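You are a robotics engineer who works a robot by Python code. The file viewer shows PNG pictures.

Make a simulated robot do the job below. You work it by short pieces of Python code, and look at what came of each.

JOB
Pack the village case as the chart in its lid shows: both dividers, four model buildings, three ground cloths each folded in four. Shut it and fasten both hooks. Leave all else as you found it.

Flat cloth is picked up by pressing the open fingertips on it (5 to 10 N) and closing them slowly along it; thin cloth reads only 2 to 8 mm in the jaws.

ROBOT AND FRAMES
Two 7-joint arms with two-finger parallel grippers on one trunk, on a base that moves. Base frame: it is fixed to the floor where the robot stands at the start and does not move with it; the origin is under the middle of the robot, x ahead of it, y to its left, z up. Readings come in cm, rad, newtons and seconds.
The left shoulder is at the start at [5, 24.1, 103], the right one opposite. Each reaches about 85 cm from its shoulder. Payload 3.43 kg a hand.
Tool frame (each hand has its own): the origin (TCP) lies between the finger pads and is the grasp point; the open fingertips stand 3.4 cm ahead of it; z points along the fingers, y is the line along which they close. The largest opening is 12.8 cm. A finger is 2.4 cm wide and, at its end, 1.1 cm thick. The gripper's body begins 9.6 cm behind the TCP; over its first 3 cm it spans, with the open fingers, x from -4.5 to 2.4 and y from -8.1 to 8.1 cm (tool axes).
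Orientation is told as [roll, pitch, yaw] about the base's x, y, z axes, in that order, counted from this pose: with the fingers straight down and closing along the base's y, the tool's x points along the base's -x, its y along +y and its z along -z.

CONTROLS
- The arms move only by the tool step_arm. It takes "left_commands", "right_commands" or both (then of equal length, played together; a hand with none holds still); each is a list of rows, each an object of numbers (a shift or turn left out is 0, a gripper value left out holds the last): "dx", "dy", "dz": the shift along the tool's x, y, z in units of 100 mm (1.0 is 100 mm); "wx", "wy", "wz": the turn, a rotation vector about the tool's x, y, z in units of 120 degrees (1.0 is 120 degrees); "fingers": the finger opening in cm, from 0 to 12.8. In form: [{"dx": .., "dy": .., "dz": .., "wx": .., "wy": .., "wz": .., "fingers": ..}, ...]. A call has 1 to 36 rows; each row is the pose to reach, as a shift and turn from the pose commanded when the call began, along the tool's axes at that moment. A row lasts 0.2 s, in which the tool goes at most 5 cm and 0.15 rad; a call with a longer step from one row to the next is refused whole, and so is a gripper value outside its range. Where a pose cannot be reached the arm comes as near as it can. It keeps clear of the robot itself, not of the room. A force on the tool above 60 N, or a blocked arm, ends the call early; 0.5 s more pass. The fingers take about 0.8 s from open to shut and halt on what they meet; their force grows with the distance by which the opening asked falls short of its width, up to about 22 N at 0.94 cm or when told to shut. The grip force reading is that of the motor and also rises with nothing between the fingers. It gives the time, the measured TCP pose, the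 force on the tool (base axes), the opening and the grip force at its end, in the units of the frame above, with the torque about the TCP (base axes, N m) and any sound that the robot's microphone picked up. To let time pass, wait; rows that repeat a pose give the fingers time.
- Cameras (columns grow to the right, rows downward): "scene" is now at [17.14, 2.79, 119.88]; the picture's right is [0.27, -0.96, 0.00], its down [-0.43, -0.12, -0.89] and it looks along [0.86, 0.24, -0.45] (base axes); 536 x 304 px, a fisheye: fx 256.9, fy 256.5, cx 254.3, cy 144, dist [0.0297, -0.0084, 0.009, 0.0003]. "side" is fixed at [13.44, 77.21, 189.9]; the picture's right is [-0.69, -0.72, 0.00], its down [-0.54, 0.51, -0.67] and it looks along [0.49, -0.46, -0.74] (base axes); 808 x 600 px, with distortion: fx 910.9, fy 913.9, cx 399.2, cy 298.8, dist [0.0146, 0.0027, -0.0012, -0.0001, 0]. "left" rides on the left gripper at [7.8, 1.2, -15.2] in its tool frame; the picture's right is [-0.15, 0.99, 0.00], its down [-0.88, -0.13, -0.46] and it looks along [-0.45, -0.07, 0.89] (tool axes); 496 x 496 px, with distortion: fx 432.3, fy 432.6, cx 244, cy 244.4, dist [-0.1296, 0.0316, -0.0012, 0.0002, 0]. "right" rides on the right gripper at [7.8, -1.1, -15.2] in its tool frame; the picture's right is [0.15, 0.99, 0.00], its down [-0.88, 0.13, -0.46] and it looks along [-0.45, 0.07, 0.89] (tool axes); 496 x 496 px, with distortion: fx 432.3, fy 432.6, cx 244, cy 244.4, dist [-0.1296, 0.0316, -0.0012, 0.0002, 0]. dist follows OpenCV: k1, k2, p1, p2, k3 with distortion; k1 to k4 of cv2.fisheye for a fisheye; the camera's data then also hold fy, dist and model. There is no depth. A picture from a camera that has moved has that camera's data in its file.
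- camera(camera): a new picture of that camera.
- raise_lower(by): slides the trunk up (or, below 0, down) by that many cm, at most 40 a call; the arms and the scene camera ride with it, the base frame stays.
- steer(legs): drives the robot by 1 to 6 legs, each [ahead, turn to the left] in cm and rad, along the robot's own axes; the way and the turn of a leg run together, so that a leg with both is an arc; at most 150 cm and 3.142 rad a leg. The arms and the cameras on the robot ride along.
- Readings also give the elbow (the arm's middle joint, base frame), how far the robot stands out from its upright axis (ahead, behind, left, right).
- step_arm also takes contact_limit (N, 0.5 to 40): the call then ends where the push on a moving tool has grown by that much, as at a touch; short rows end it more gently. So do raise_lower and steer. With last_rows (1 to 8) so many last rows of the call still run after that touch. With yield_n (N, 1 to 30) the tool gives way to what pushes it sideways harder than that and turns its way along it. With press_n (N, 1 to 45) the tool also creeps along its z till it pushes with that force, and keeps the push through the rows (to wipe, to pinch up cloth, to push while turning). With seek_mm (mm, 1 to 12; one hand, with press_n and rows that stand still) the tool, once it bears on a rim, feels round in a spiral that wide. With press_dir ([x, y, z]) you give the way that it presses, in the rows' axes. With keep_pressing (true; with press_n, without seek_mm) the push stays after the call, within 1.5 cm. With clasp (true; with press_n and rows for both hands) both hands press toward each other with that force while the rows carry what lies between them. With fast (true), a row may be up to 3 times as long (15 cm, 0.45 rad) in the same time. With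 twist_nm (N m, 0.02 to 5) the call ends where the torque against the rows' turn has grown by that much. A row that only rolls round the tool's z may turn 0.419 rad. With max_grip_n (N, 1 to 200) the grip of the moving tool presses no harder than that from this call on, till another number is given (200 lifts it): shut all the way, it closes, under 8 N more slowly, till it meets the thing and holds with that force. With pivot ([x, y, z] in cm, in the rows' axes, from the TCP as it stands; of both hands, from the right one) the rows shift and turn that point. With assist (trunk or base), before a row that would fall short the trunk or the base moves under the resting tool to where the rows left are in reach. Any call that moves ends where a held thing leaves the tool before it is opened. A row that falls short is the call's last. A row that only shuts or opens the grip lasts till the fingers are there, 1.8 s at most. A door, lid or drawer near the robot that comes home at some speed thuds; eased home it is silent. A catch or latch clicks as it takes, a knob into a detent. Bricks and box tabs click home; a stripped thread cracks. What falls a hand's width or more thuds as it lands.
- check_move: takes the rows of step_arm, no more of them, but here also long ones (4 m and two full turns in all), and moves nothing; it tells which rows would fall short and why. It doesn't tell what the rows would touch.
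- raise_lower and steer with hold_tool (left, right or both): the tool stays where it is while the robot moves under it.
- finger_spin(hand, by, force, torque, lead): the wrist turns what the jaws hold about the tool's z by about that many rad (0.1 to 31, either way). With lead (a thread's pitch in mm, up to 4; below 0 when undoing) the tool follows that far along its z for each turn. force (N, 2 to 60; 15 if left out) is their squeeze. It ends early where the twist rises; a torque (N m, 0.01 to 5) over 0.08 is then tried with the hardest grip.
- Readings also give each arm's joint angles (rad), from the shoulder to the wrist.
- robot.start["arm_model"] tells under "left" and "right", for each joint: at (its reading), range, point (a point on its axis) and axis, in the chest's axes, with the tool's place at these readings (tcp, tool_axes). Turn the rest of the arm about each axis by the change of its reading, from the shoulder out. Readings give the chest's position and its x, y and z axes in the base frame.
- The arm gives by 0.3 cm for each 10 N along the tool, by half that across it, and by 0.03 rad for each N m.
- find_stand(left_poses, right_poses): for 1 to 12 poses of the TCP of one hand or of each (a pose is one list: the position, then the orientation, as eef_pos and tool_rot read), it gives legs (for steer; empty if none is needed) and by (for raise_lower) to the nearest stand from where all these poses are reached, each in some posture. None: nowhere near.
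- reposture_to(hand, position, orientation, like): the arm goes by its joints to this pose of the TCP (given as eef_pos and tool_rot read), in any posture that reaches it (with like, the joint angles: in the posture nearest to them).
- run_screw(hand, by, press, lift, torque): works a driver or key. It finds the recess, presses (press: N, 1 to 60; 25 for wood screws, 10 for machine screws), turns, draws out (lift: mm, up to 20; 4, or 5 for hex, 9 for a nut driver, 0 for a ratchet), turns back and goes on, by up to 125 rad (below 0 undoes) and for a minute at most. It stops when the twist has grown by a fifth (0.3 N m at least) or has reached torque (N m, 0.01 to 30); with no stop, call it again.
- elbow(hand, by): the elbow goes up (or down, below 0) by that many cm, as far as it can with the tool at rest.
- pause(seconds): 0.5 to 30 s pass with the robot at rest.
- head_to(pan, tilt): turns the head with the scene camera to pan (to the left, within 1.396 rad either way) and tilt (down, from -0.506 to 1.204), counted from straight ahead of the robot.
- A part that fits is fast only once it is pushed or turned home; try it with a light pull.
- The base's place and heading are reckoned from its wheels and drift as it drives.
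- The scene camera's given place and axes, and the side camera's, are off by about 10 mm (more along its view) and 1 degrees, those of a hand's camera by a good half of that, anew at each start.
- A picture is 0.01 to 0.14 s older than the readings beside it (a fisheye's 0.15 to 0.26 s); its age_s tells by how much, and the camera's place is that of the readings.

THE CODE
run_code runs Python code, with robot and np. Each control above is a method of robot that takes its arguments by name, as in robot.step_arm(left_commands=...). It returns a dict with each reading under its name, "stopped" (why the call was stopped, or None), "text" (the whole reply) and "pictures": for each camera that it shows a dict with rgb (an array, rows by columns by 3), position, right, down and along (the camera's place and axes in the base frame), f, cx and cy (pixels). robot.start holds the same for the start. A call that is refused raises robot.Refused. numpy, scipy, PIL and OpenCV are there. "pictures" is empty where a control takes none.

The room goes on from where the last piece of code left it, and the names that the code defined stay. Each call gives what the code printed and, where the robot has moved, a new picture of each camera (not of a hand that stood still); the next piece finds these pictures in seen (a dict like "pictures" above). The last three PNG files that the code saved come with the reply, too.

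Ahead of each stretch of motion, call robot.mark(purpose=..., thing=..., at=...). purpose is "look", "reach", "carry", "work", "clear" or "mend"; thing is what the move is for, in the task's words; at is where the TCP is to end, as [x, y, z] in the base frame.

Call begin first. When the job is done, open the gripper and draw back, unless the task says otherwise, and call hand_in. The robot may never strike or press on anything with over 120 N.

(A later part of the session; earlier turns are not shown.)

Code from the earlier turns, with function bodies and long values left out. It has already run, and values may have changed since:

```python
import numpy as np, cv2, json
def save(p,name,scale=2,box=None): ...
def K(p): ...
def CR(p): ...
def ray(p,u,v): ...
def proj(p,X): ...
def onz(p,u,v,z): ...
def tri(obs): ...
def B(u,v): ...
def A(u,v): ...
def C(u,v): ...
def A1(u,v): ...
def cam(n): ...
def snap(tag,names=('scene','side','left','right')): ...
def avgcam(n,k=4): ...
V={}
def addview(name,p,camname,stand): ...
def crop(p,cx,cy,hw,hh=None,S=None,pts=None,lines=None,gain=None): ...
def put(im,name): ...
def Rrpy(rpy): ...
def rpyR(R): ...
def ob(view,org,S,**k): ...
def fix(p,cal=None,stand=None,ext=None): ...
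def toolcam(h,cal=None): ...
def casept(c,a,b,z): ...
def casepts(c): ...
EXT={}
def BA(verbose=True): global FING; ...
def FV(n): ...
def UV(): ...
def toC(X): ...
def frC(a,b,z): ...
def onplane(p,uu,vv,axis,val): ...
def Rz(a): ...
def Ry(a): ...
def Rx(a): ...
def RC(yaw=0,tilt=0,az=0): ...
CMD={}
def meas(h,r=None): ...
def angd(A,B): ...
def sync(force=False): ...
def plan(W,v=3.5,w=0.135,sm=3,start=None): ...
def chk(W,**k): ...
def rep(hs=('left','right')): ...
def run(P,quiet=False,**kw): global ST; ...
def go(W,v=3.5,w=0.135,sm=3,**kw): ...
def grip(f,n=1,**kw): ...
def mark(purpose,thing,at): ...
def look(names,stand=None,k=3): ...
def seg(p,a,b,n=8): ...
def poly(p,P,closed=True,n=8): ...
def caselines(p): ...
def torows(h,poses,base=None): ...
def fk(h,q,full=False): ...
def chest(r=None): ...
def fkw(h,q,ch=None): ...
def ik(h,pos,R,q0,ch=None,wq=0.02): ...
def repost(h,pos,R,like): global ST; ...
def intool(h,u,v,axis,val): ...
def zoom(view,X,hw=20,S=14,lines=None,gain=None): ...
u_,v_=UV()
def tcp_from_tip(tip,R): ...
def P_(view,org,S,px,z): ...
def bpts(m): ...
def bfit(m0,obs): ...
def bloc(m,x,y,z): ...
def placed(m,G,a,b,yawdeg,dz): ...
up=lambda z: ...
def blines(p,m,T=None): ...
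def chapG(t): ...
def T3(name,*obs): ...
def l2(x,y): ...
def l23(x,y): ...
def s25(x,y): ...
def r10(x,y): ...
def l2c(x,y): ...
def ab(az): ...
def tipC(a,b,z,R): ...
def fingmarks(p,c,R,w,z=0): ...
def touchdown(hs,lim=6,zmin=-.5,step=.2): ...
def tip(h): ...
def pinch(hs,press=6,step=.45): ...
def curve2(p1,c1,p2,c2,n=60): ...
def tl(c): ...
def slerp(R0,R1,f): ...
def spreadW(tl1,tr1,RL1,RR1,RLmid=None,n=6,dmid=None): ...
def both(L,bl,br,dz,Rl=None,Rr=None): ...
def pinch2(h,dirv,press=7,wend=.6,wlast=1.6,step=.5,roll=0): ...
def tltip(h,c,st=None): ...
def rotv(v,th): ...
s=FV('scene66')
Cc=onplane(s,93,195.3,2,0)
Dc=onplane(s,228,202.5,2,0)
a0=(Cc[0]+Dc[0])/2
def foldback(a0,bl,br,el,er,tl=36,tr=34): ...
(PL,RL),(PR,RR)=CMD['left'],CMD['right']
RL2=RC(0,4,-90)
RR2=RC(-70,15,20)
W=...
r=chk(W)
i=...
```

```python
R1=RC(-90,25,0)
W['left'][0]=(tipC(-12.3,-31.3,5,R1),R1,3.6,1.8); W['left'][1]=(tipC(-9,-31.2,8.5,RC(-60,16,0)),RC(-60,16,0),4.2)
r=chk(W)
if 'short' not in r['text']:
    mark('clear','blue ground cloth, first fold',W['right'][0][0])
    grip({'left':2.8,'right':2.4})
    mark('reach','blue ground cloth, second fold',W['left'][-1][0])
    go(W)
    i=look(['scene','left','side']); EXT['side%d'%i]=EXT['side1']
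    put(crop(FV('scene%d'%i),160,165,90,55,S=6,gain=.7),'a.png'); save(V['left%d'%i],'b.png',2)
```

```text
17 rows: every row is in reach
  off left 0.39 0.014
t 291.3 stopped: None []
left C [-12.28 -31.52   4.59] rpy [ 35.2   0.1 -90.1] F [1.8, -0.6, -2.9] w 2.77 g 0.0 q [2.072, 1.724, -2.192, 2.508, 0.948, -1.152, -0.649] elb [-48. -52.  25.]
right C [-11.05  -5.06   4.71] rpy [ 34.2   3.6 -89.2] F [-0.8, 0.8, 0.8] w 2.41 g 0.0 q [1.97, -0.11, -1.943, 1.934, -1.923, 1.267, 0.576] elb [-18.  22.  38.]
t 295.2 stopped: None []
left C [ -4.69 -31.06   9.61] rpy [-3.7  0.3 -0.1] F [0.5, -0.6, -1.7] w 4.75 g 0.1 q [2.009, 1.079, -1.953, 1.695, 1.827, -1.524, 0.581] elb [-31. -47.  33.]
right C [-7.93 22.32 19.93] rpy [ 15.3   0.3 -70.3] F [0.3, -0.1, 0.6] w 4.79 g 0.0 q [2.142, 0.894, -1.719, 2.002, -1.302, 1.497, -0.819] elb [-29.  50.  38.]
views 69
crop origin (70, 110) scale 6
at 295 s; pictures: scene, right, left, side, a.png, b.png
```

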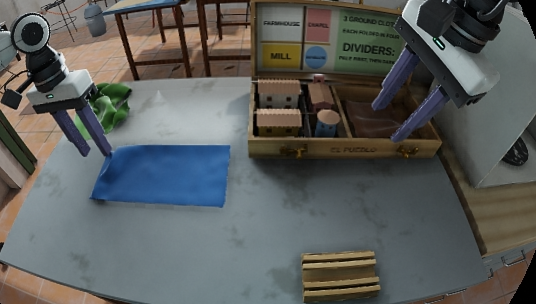

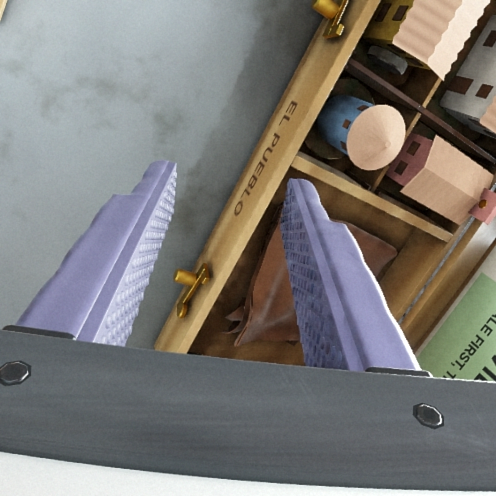

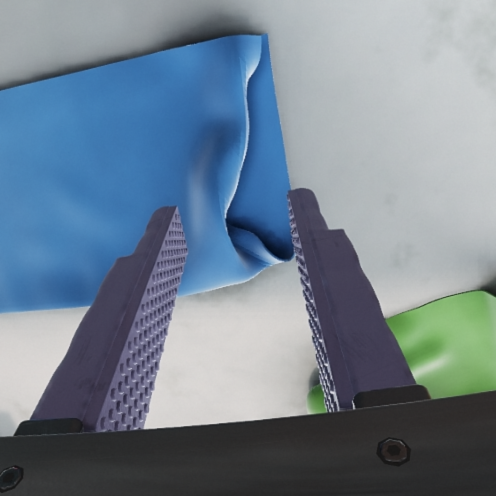

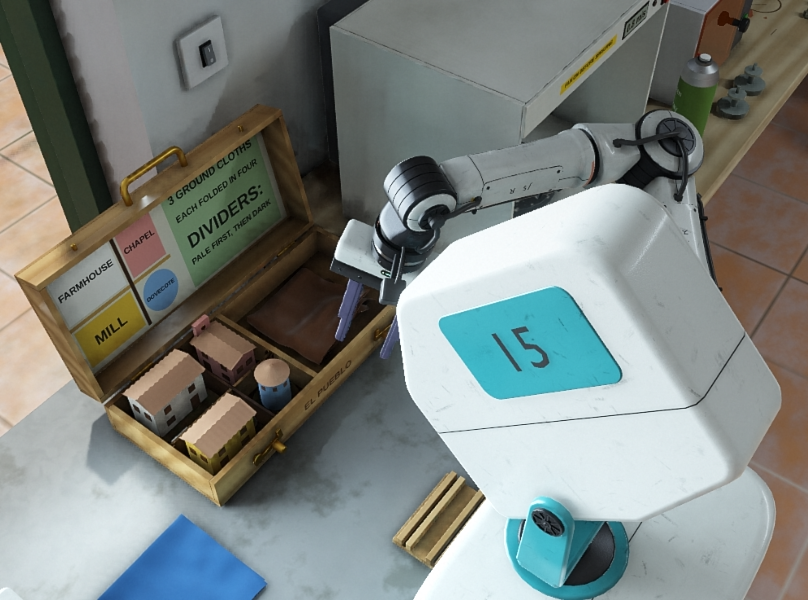

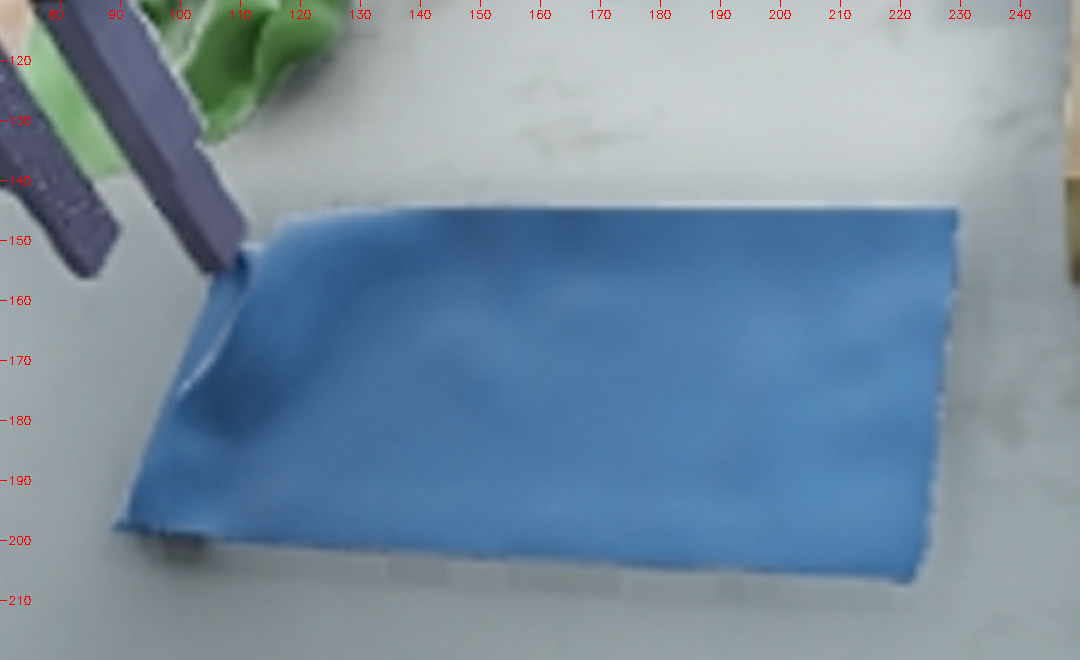

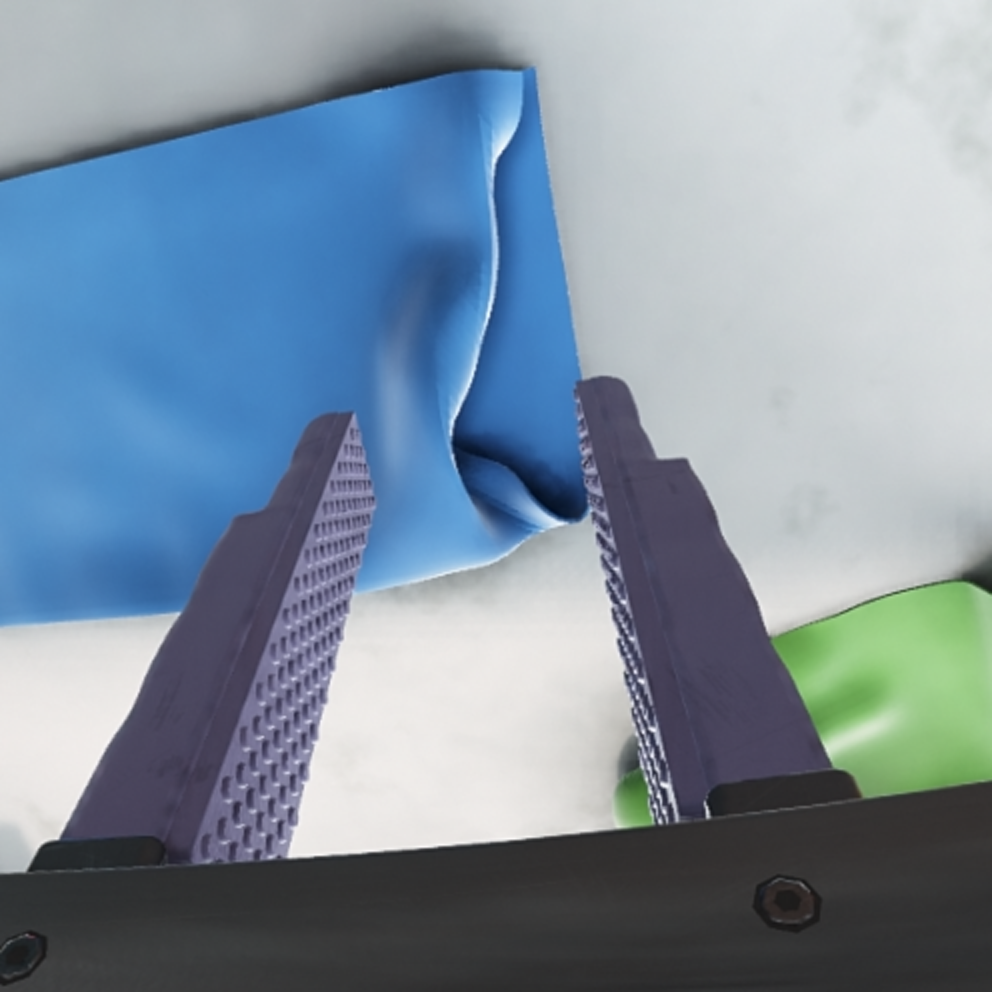

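```python
l,s,d=FV('left69'),FV('scene69'),FV('side69')
for uv in [(268,34),(277,110),(289,188),(293,255)]: print('lower',onplane(l,*uv,2,0).round(2))
print(curve2(l,[(249,130),(245,160),(238,190),(227,220)],s,[(92,195),(96,184),(101,175),(106,169),(109,162),(111,157),(116,148)],200))
for uv in [(89,198),(222,207),(230,144.5),(170,144.5),(160,202.5),(225,195)]: print(onplane(s,*uv,2,0.1).round(2))
print(onplane(d,183,515,2,.1).round(2),onplane(d,267,585,2,.1).round(2))
put(crop(l,245,150,70,130,S=4,gain=.8),'a.png')
```

```text
lower [-12.14 -33.16   0.  ]
lower [ -8.24 -33.14   0.  ]
lower [ -3.7 -33.3   0. ]
lower [  0.77 -33.09   0.  ]
[[ -7.65 -31.59   1.33   0.  ]
 [ -6.09 -31.15   1.4    0.  ]
 [ -4.59 -30.57   1.77   0.02]
 [ -3.3  -29.84   2.75   0.  ]]
[-12.16 -33.1    0.1 ]
[-11.98  -4.38   0.1 ]
[ 3.69 -4.22  0.1 ]
[  3.51 -18.05   0.1 ]
[-11.69 -16.44   0.1 ]
[-9.37 -4.06  0.1 ]
[ 3.  -3.8  0.1] [-12.14  -4.46   0.1 ]
crop origin (175, 20) scale 4
at 295 s; pictures: a.png
```

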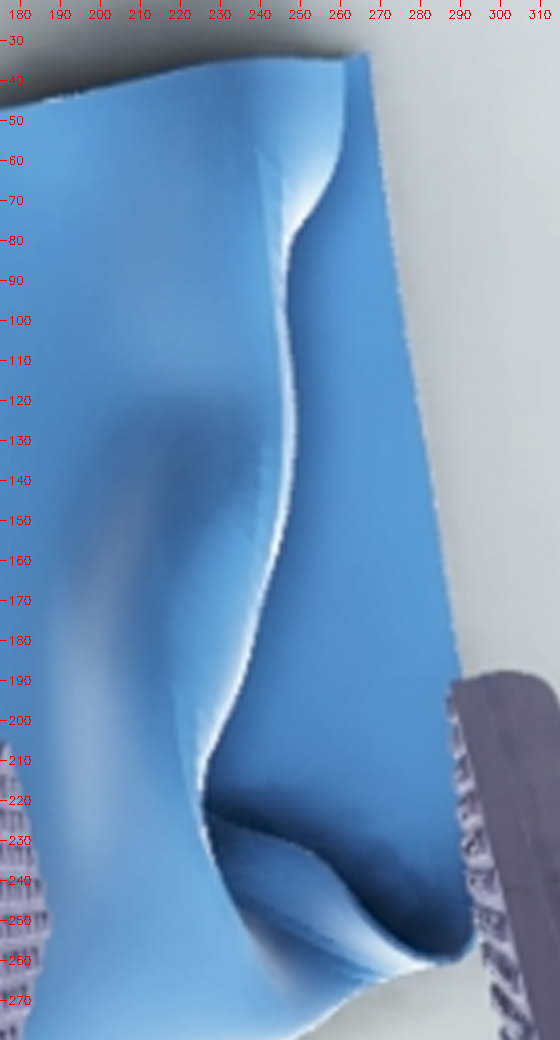

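```python
RP=RC(0,4.5,-90)
mark('reach','blue ground cloth, second fold',tipC(-5,-30.9,0,RP))
go({'left':[(tipC(-5.0,-30.85,1.3,RP),RP,5.3)]},v=2.5)
touchdown(['left'],lim=6,zmin=-.4,step=.3)
i=look(['left'],k=1); a=crop(FV('left%d'%i),240,190,110,130,S=3,gain=.8)
mark('work','blue ground cloth, pinch both layers',CMD['left'][0]+2*v_)
pinch2('left',v_,press=6,wend=.8,wlast=1.9,step=.55)
i=look(['left','scene'],k=1); put(np.hstack([a,crop(FV('left%d'%i),240,190,110,130,S=3,gain=.8)]),'a.png')
put(crop(FV('scene%d'%i),130,170,60,40,S=8,gain=.7),'b.png')
```

```text
t 296.8 stopped: None []
left C [ -4.85 -31.16   4.38] rpy [-4.1  0.5 -0.2] F [0.2, -0.1, 0.2] w 5.36 g 0.0 q [1.932, 1.091, -2.016, 1.716, 1.782, -1.396, 0.572] elb [-31. -48.  32.]
t 298.5 stopped: stopped in row 6 (left hand): the force on the tool changed by as much as was asked; the commanded pose now lies on the row's line, as far along as the tool got []
left C [ -4.84 -31.16   3.52] rpy [-4.   0.4 -0.2] F [-0.4, 0.7, 0.6] w 5.36 g 0.2 q [1.911, 1.091, -2.014, 1.717, 1.768, -1.381, 0.576] elb [-30. -48.  32.]
left tip [ -4.87 -30.92   0.34]
views 70
crop origin (130, 60) scale 3
t 301.6 stopped: None []
left C [ -4.85 -28.88   3.38] rpy [-4.4  0.  -0.1] F [0.0, 2.0, 7.5] w 0.47 g 7.6 q [1.894, 1.059, -1.997, 1.745, 1.766, -1.36, 0.639] elb [-30. -47.  32.]
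left tip [ -4.85 -28.62   0.2 ]
views 71
crop origin (130, 60) scale 3
crop origin (70, 130) scale 8
at 302 s; pictures: scene, left, side, a.png, b.png
```

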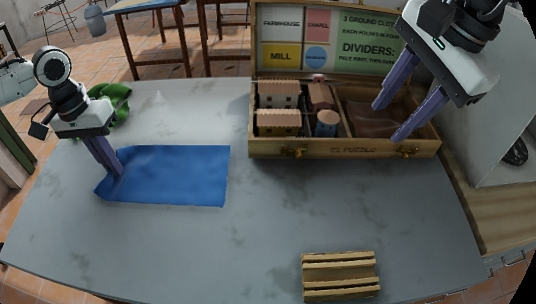

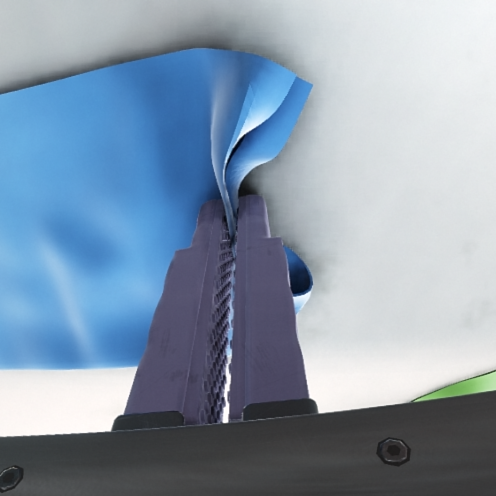

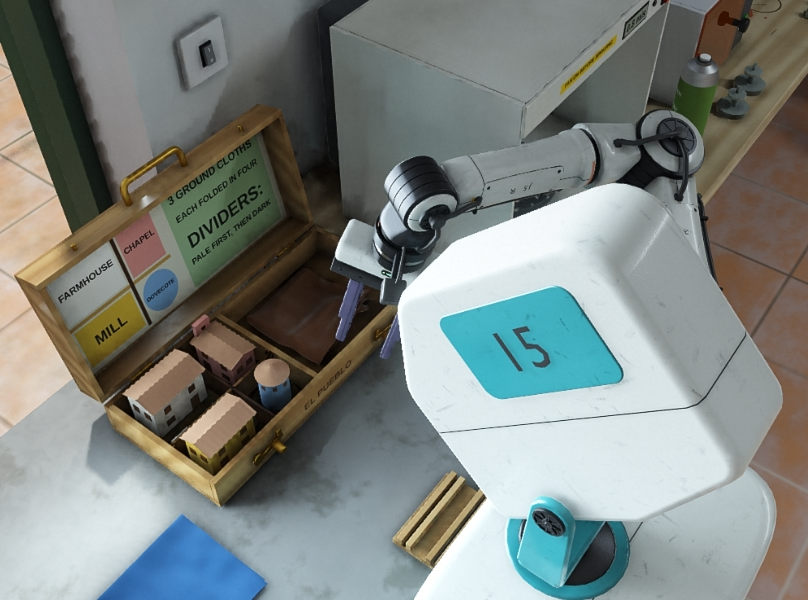

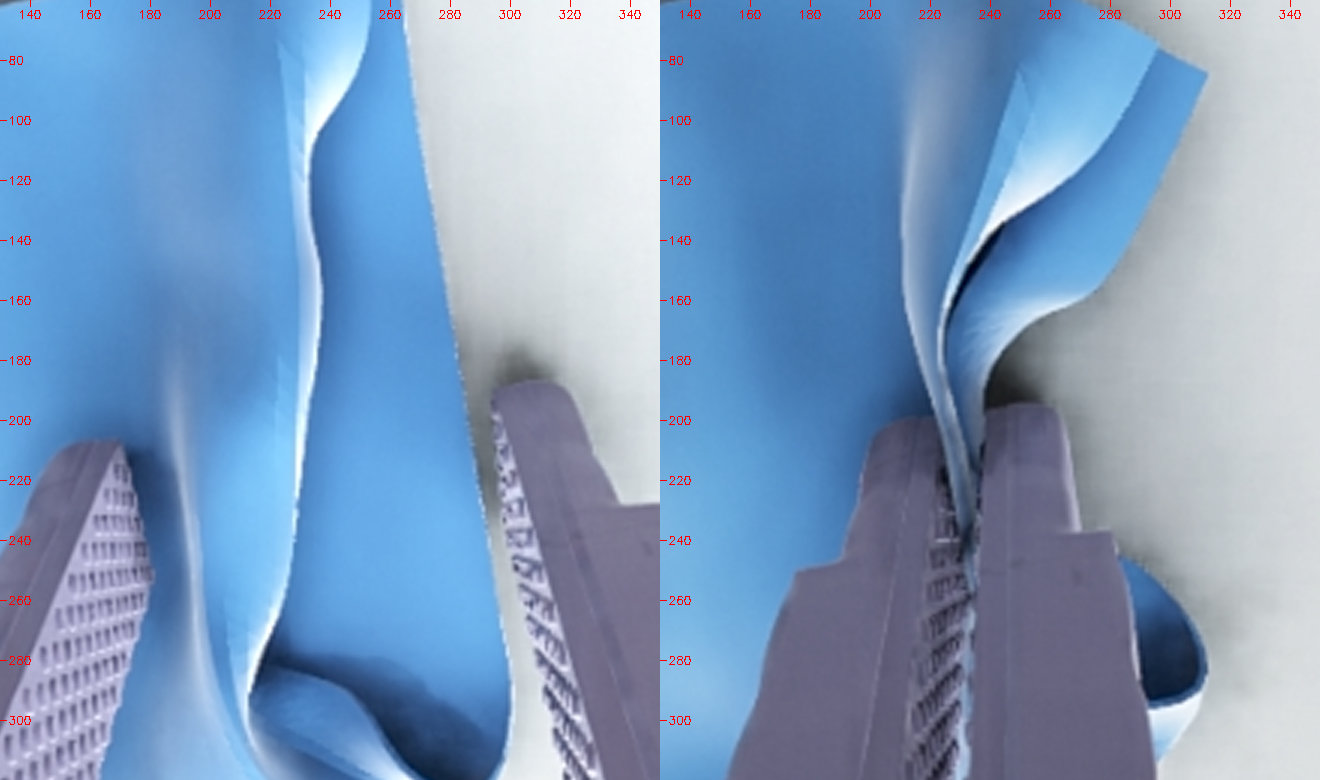

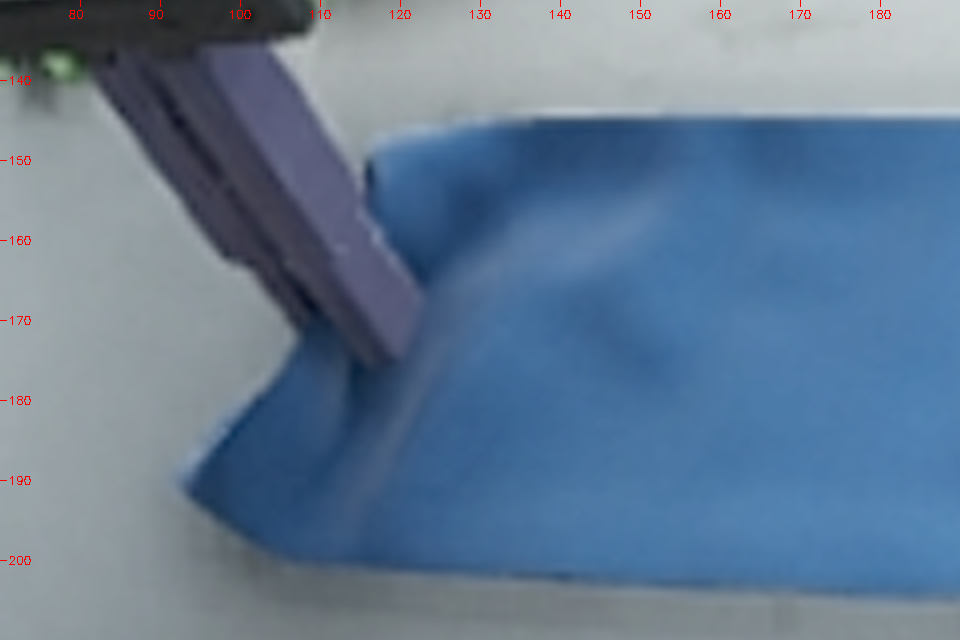

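```python
L=[]
for (b,z,t) in [(-27.9,3.5,0),(-24.8,7.3,8),(-19.5,9.3,16),(-14.3,8.3,24),(-10.3,5.4,30),(-7.8,2.6,34)]:
    R=RC(0,t,80); L.append((tipC(-4.85,b,z,R),R,None))
W={'left':L}
r=chk(W,v=1.9)
if 'short' not in r['text']:
    mark('work','blue ground cloth, second fold',L[-1][0])
    go(W,v=1.9)
    i=look(['scene','left','side'],k=1); EXT['side%d'%i]=EXT['side1']; print(tip('left'))
    put(crop(FV('scene%d'%i),190,170,70,50,S=7,gain=.7),'a.png'); save(V['left%d'%i],'b.png',2)
```

```text
18 rows: every row is in reach
  off left 0.46 0.007
t 305.7 stopped: None []
left C [-5.32 -5.96  4.77] rpy [33.6 -5.4 -2. ] F [-2.0, 0.9, -0.1] w 0.43 g 6.3 q [1.868, 0.019, -2.026, 1.487, 1.703, -1.719, 1.356] elb [-16. -20.  35.]
views 72
[-4.99 -7.83  2.16]
crop origin (120, 120) scale 7
at 306 s; pictures: scene, left, side, a.png, b.png
```

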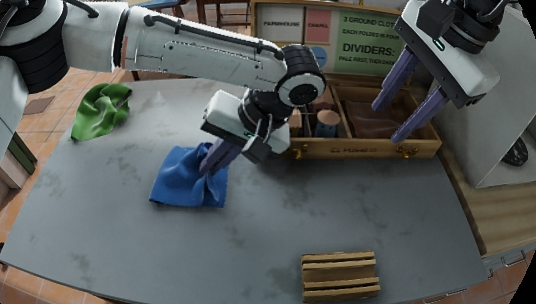

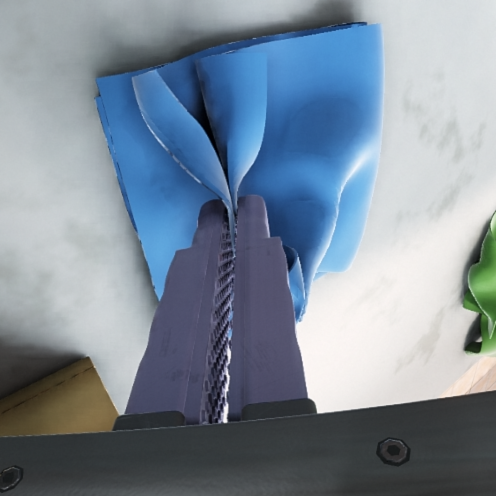

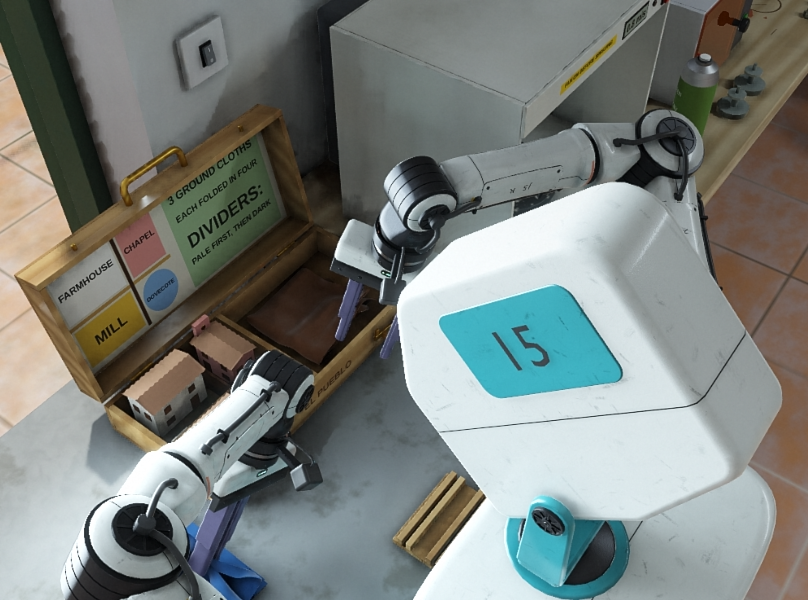

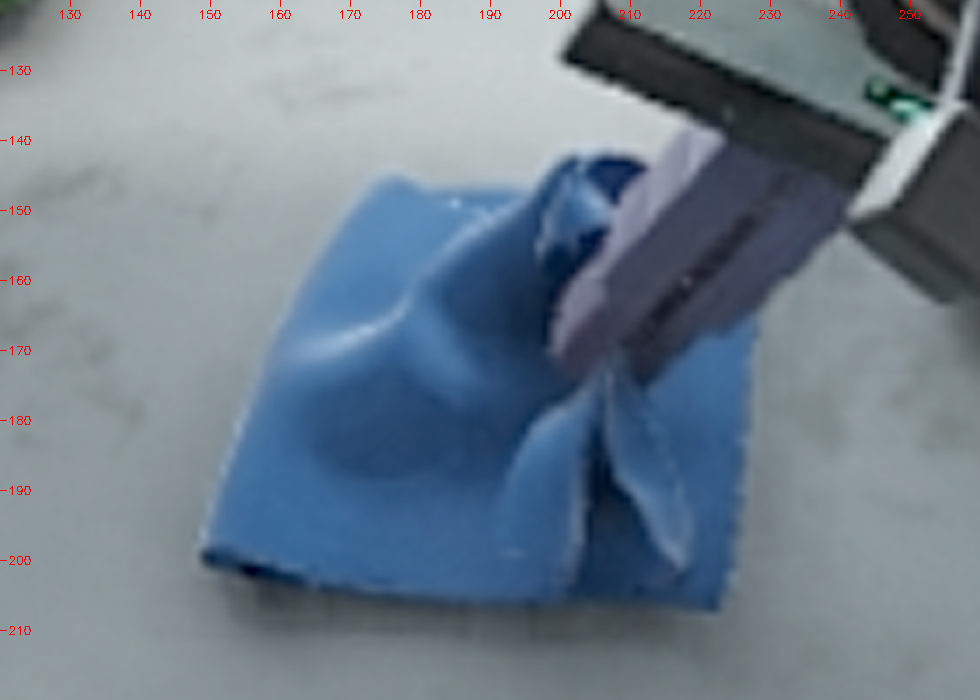

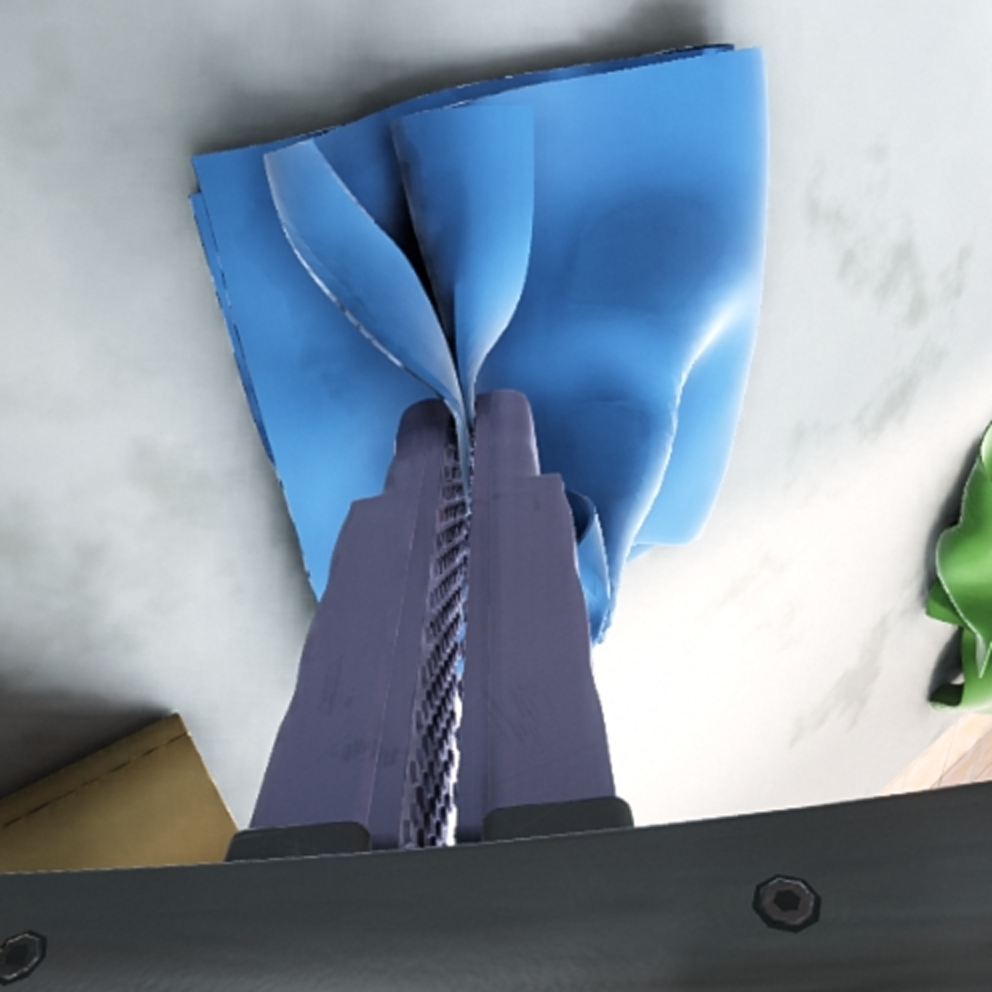

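```python
T3('fold near',('left72',381,23),('scene72',148.5,199));T3('fold far',('left72',347,271),('scene72',176,145))
mark('clear','blue ground cloth, second fold',CMD['left'][0])
grip({'left':3.4})
i=look(['scene','left','side'],k=1); EXT['side%d'%i]=EXT['side1']
put(crop(FV('scene%d'%i),190,170,70,50,S=7,gain=.7),'a.png'); save(V['left%d'%i],'b.png',2)
```

```text
fold near [-11.7 -18.5   1.1] [0.1 0.1]
fold far [  3.2 -16.5   0.4] [0.01 0.01]
  off left 0.45 0.006
t 310.8 stopped: None []
left C [-5.3  -5.97  4.77] rpy [33.6 -5.4 -2. ] F [-1.6, 1.1, -0.2] w 3.42 g 0.1 q [1.868, 0.019, -2.026, 1.485, 1.703, -1.719, 1.354] elb [-16. -20.  35.]
views 73
crop origin (120, 120) scale 7
at 311 s; pictures: scene, left, side, a.png, b.png
```

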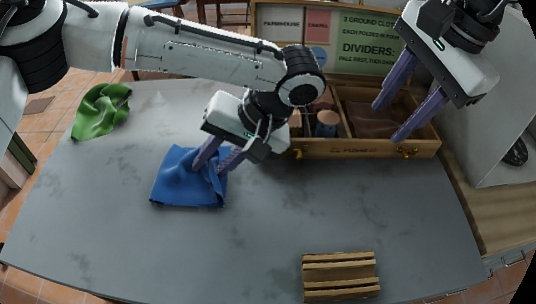

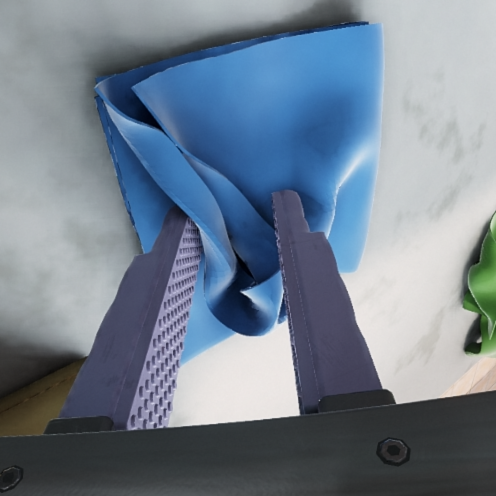

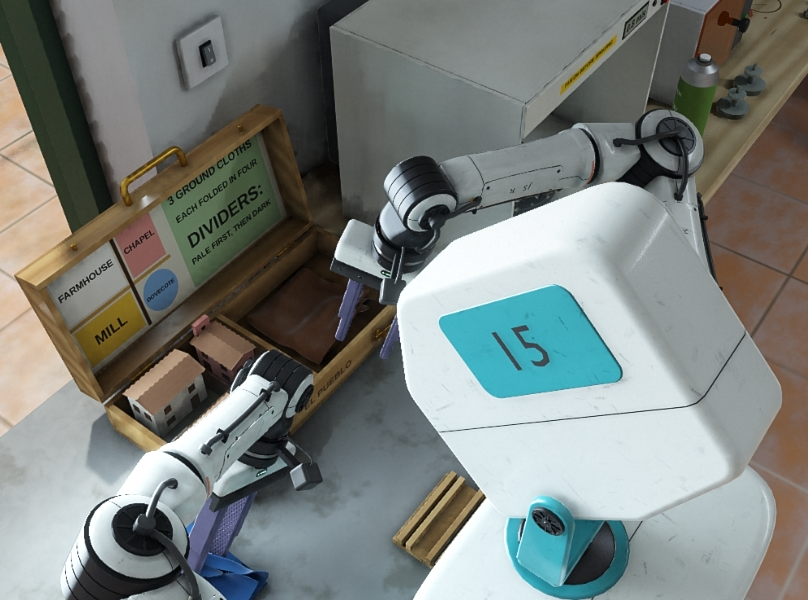

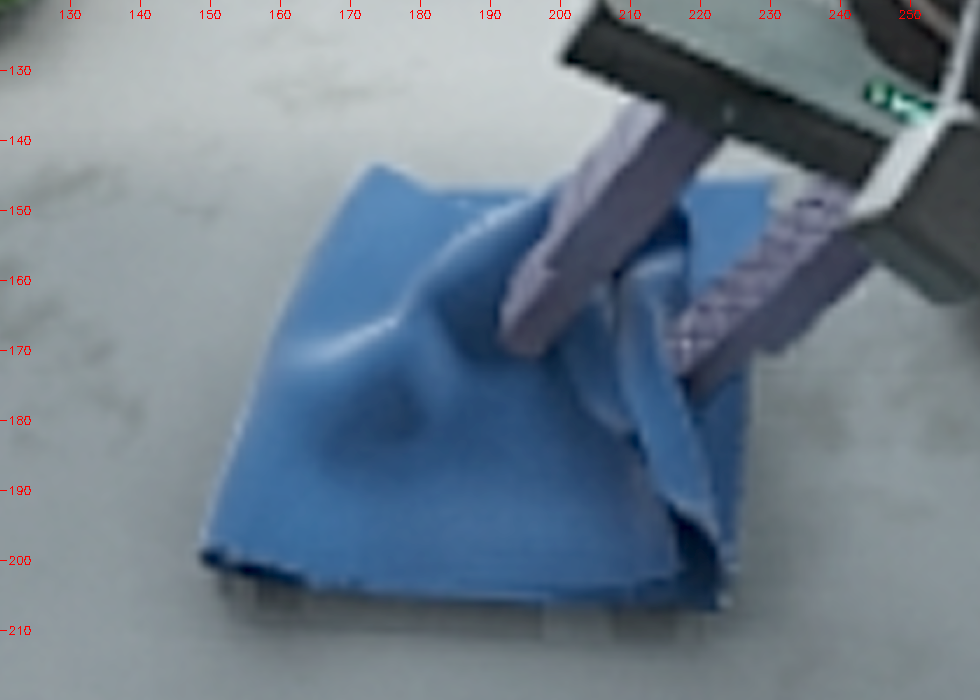

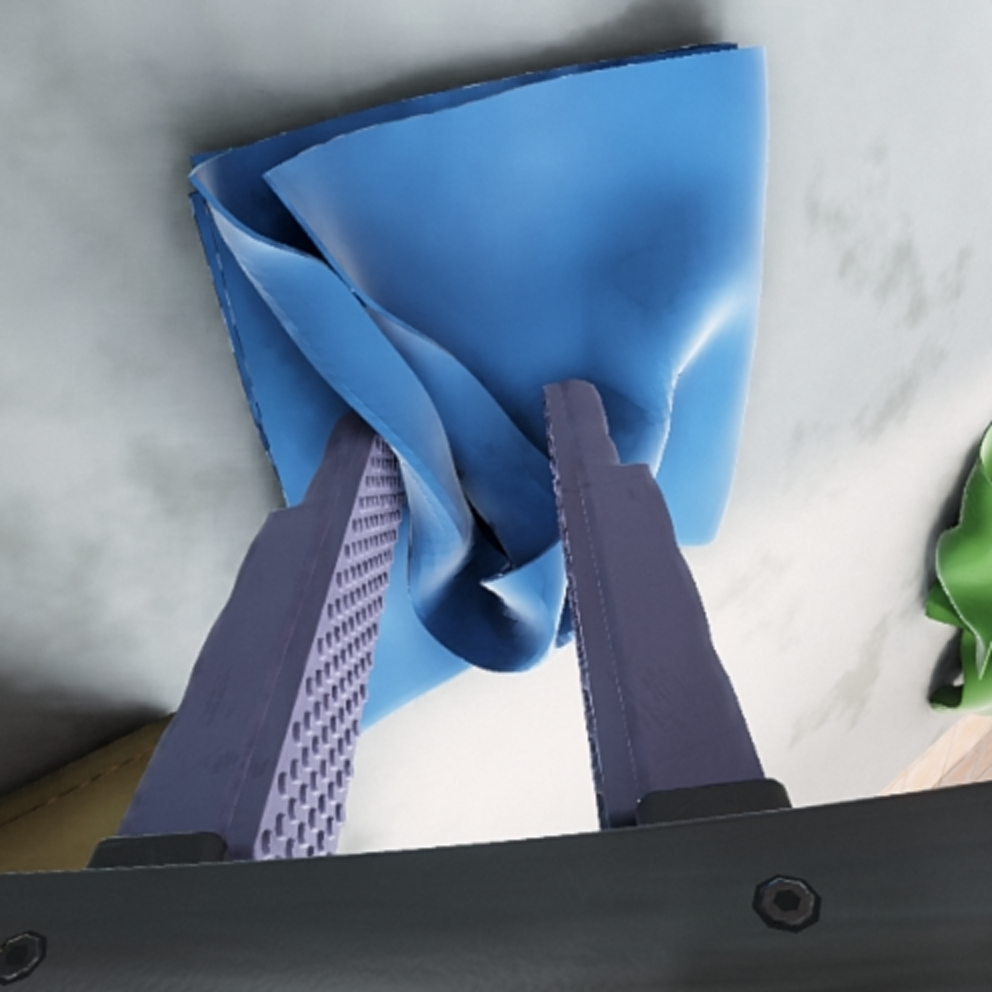

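```python
R1=RC(0,26,80); R2=RC(0,12,60)
W={'left':[(tipC(-3.6,-4.0,2.4,R1),R1,None,1.1),(tipC(-4,-4.5,8,R2),R2,None,2.2),(tipC(-4,-10,11,RC(0,6,0)),RC(0,6,0),None,2.5)]}
r=chk(W)
if 'short' not in r['text']:
    mark('work','blue ground cloth, lay the end flat',W['left'][0][0])
    go(W)
    i=look(['scene','left','side'],k=1); EXT['side%d'%i]=EXT['side1']
    put(crop(FV('scene%d'%i),190,170,70,50,S=7,gain=.7),'a.png'); save(V['left%d'%i],'b.png',2)
```

```text
11 rows: every row is in reach
  off left 0.45 0.009
t 313.5 stopped: None []
left C [-4.4  -9.92 13.73] rpy [ 0.4 -5.7 -0.2] F [-0.1, -0.7, -2.4] w 3.42 g 0.1 q [1.991, 0.579, -1.782, 1.754, 1.826, -1.499, 1.143] elb [-21. -36.  38.]
views 74
crop origin (120, 120) scale 7
at 313 s; pictures: scene, left, side, a.png, b.png
```

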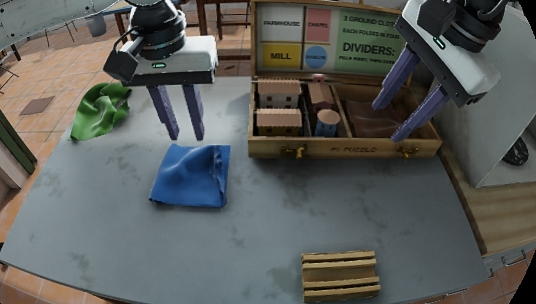

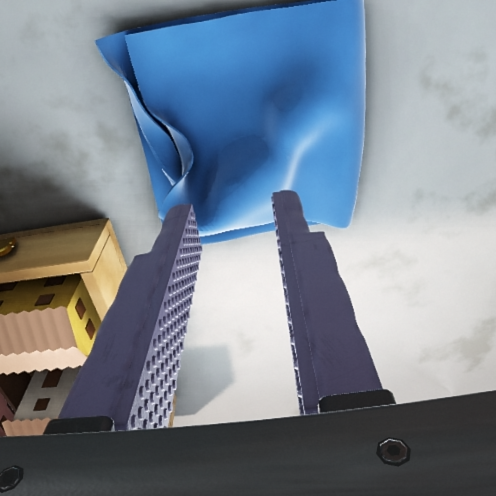

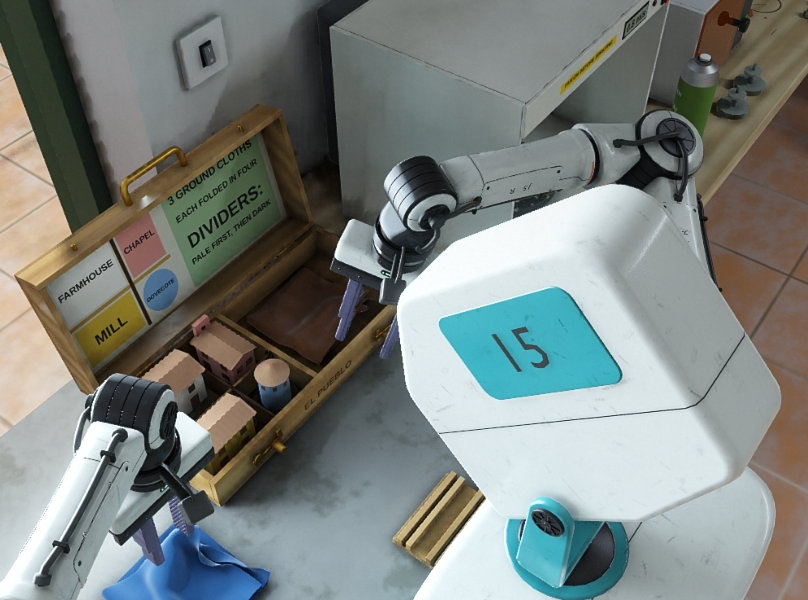

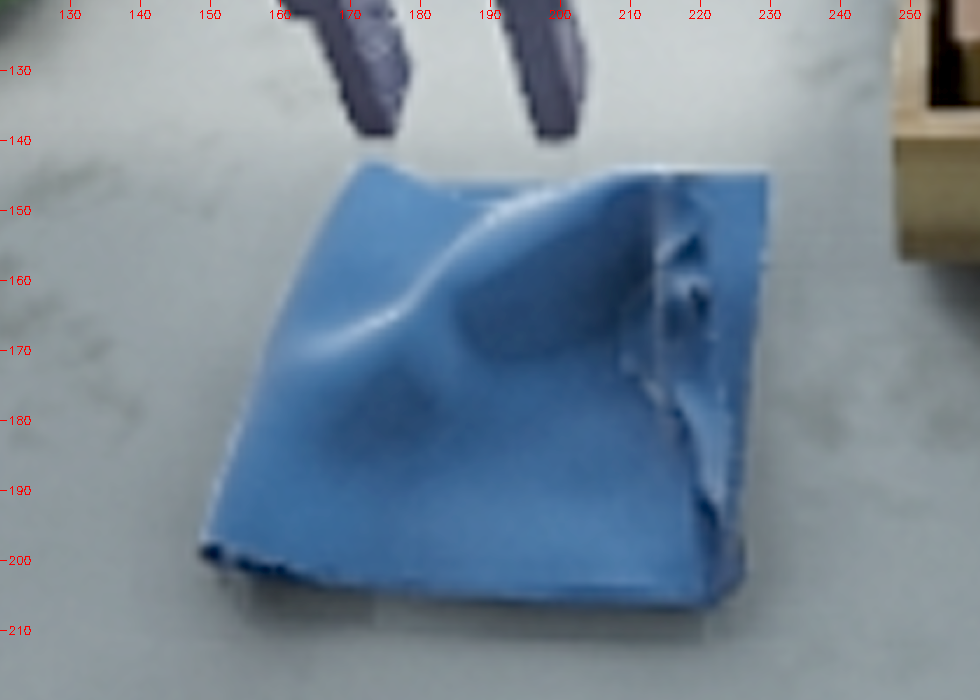

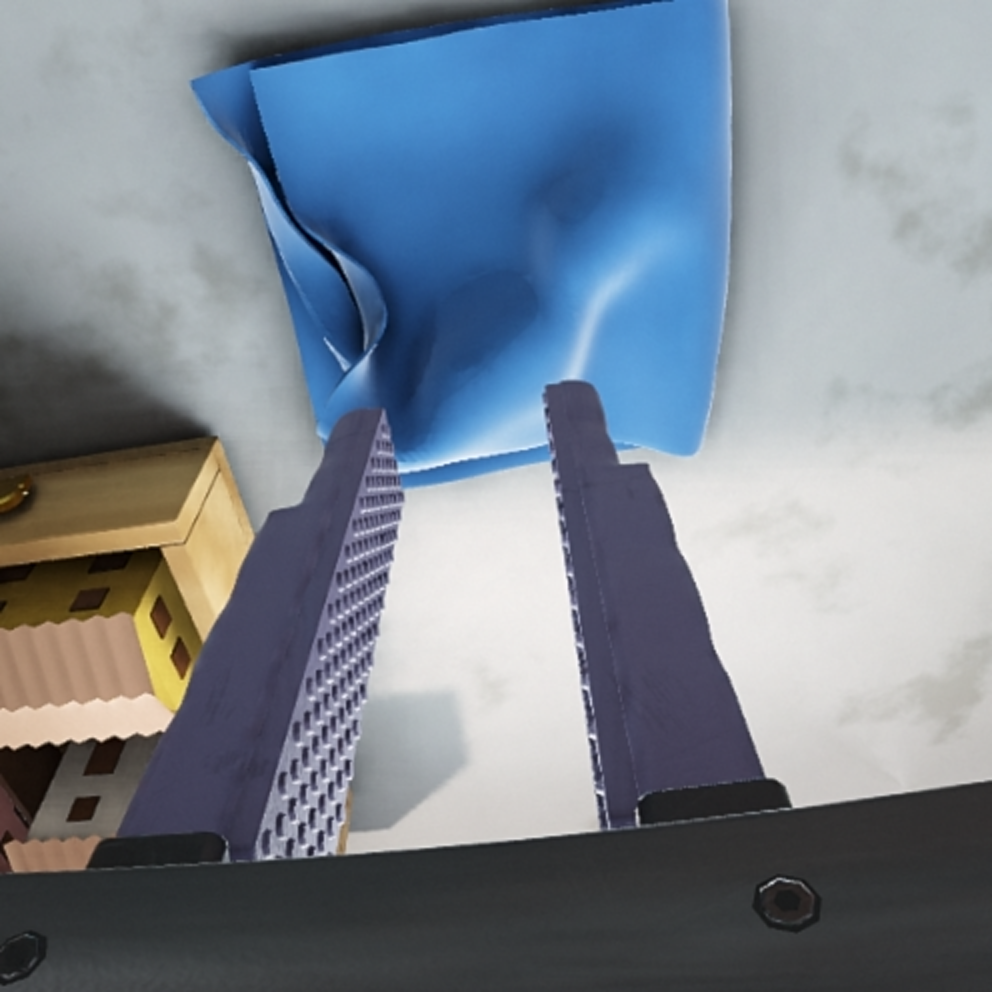

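```python
l,s,d=FV('left74'),FV('scene74'),FV('side74')
put(crop(d,190,555,90,45,S=6,gain=.7),'a.png'); put(crop(l,175,170,60,70,S=7,gain=.8),'b.png')
print(curve2(l,[(310,138),(296,160),(288,188),(260,215),(230,228),(203,235)],s,[(160,171),(168,169),(178,163),(186,154),(196,148),(208,145),(218,145)],200))
T3('nl',('left74',363,0),('scene74',149,199));T3('fl',('left74',349,227),('scene74',173,143));T3('C',('left74',125,35),('scene74',220.5,205.5));T3('A',('left74',96,40),('scene74',226.5,202))
print(curve2(l,[(150,112),(175,133),(191,155),(186,172)],s,[(220,200),(217,185),(212,176),(209,168),(210,160),(215,152)],200))
```

```text
crop origin (100, 510) scale 6
crop origin (115, 100) scale 7
[[ -4.58 -14.54   2.54   0.02]
 [ -3.25 -13.58   2.42   0.  ]
 [ -1.24 -12.92   2.03   0.02]
 [  0.15 -10.9    2.53   0.04]
 [  0.66  -8.82   2.81   0.  ]
 [  0.95  -6.94   2.72   0.02]]
nl [-11.6 -18.4   0.9] [0.06 0.06]
fl [  3.1 -17.    1. ] [0.04 0.04]
C [-11.7  -4.7   0.1] [0. 0.]
A [-11.9  -3.4   1.7] [0. 0.]
[[-8.18 -6.11  4.9   0.  ]
 [-6.3  -6.79  3.05  0.  ]
 [-4.64 -7.33  2.54  0.02]
 [-4.15 -7.05  3.89  0.  ]]
at 313 s; pictures: a.png, b.png
```

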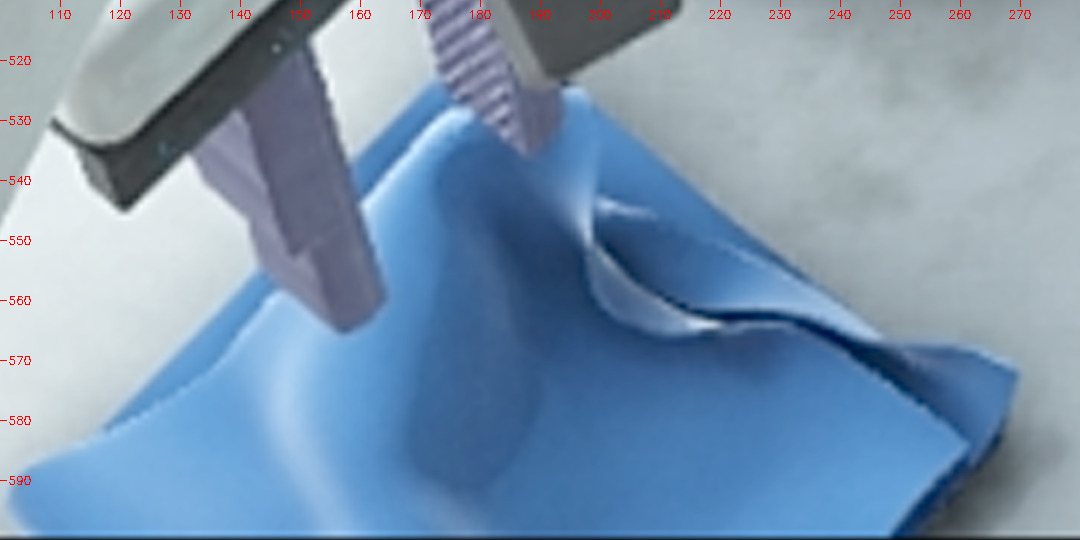

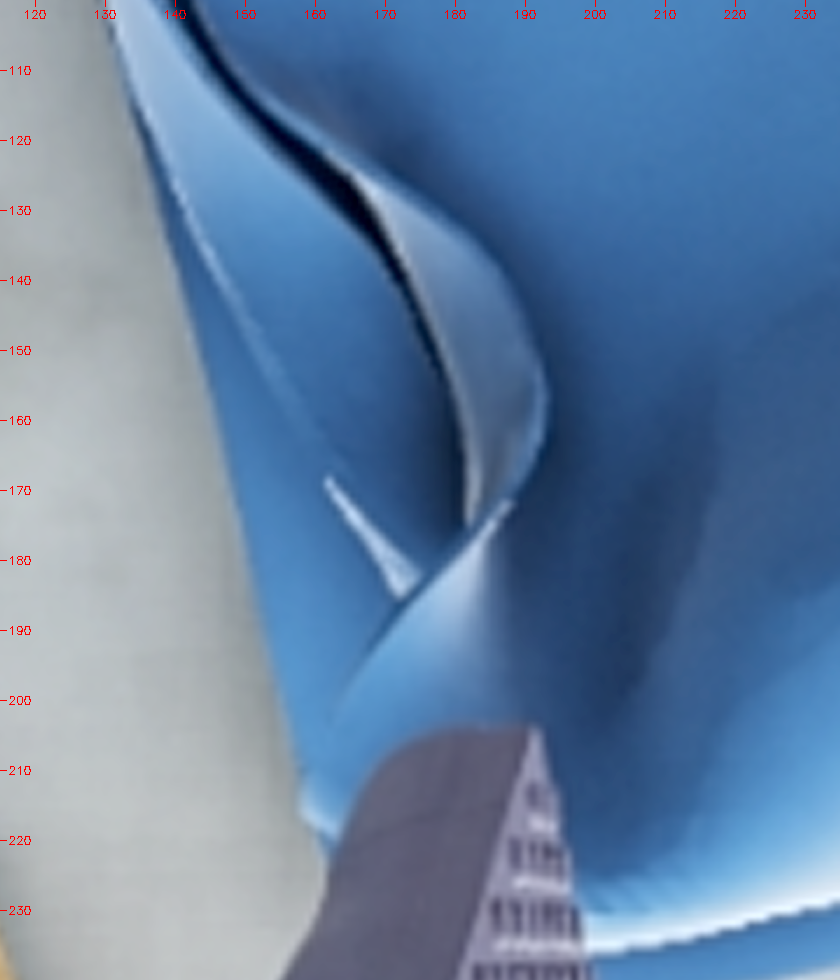

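```python
put(crop(FV('left62'),68,155,68,92,S=6,gain=.7),'a.png')
put(crop(FV('left46'),315,140,130,125,S=4,gain=1.0),'b.png')
put(crop(FV('scene74'),102,112,36,32,S=13,gain=.8),'c.png')
for n in ['left62','left46','left38','left66','left42','left69']: print(n,toC(FV(n)['position']).round(1))
```

```text
crop origin (0, 63) scale 6
crop origin (185, 15) scale 4
crop origin (66, 80) scale 13
left62 [ -1.3 -15.4  61.1]
left46 [ -7.6 -49.9  27.4]
left38 [ -0.4 -39.7  30.4]
left66 [ -1.  -38.4  31.9]
left42 [-12.3 -33.7  17.6]
left69 [-12.5 -33.7  23.9]
at 313 s; pictures: a.png, b.png, c.png
```

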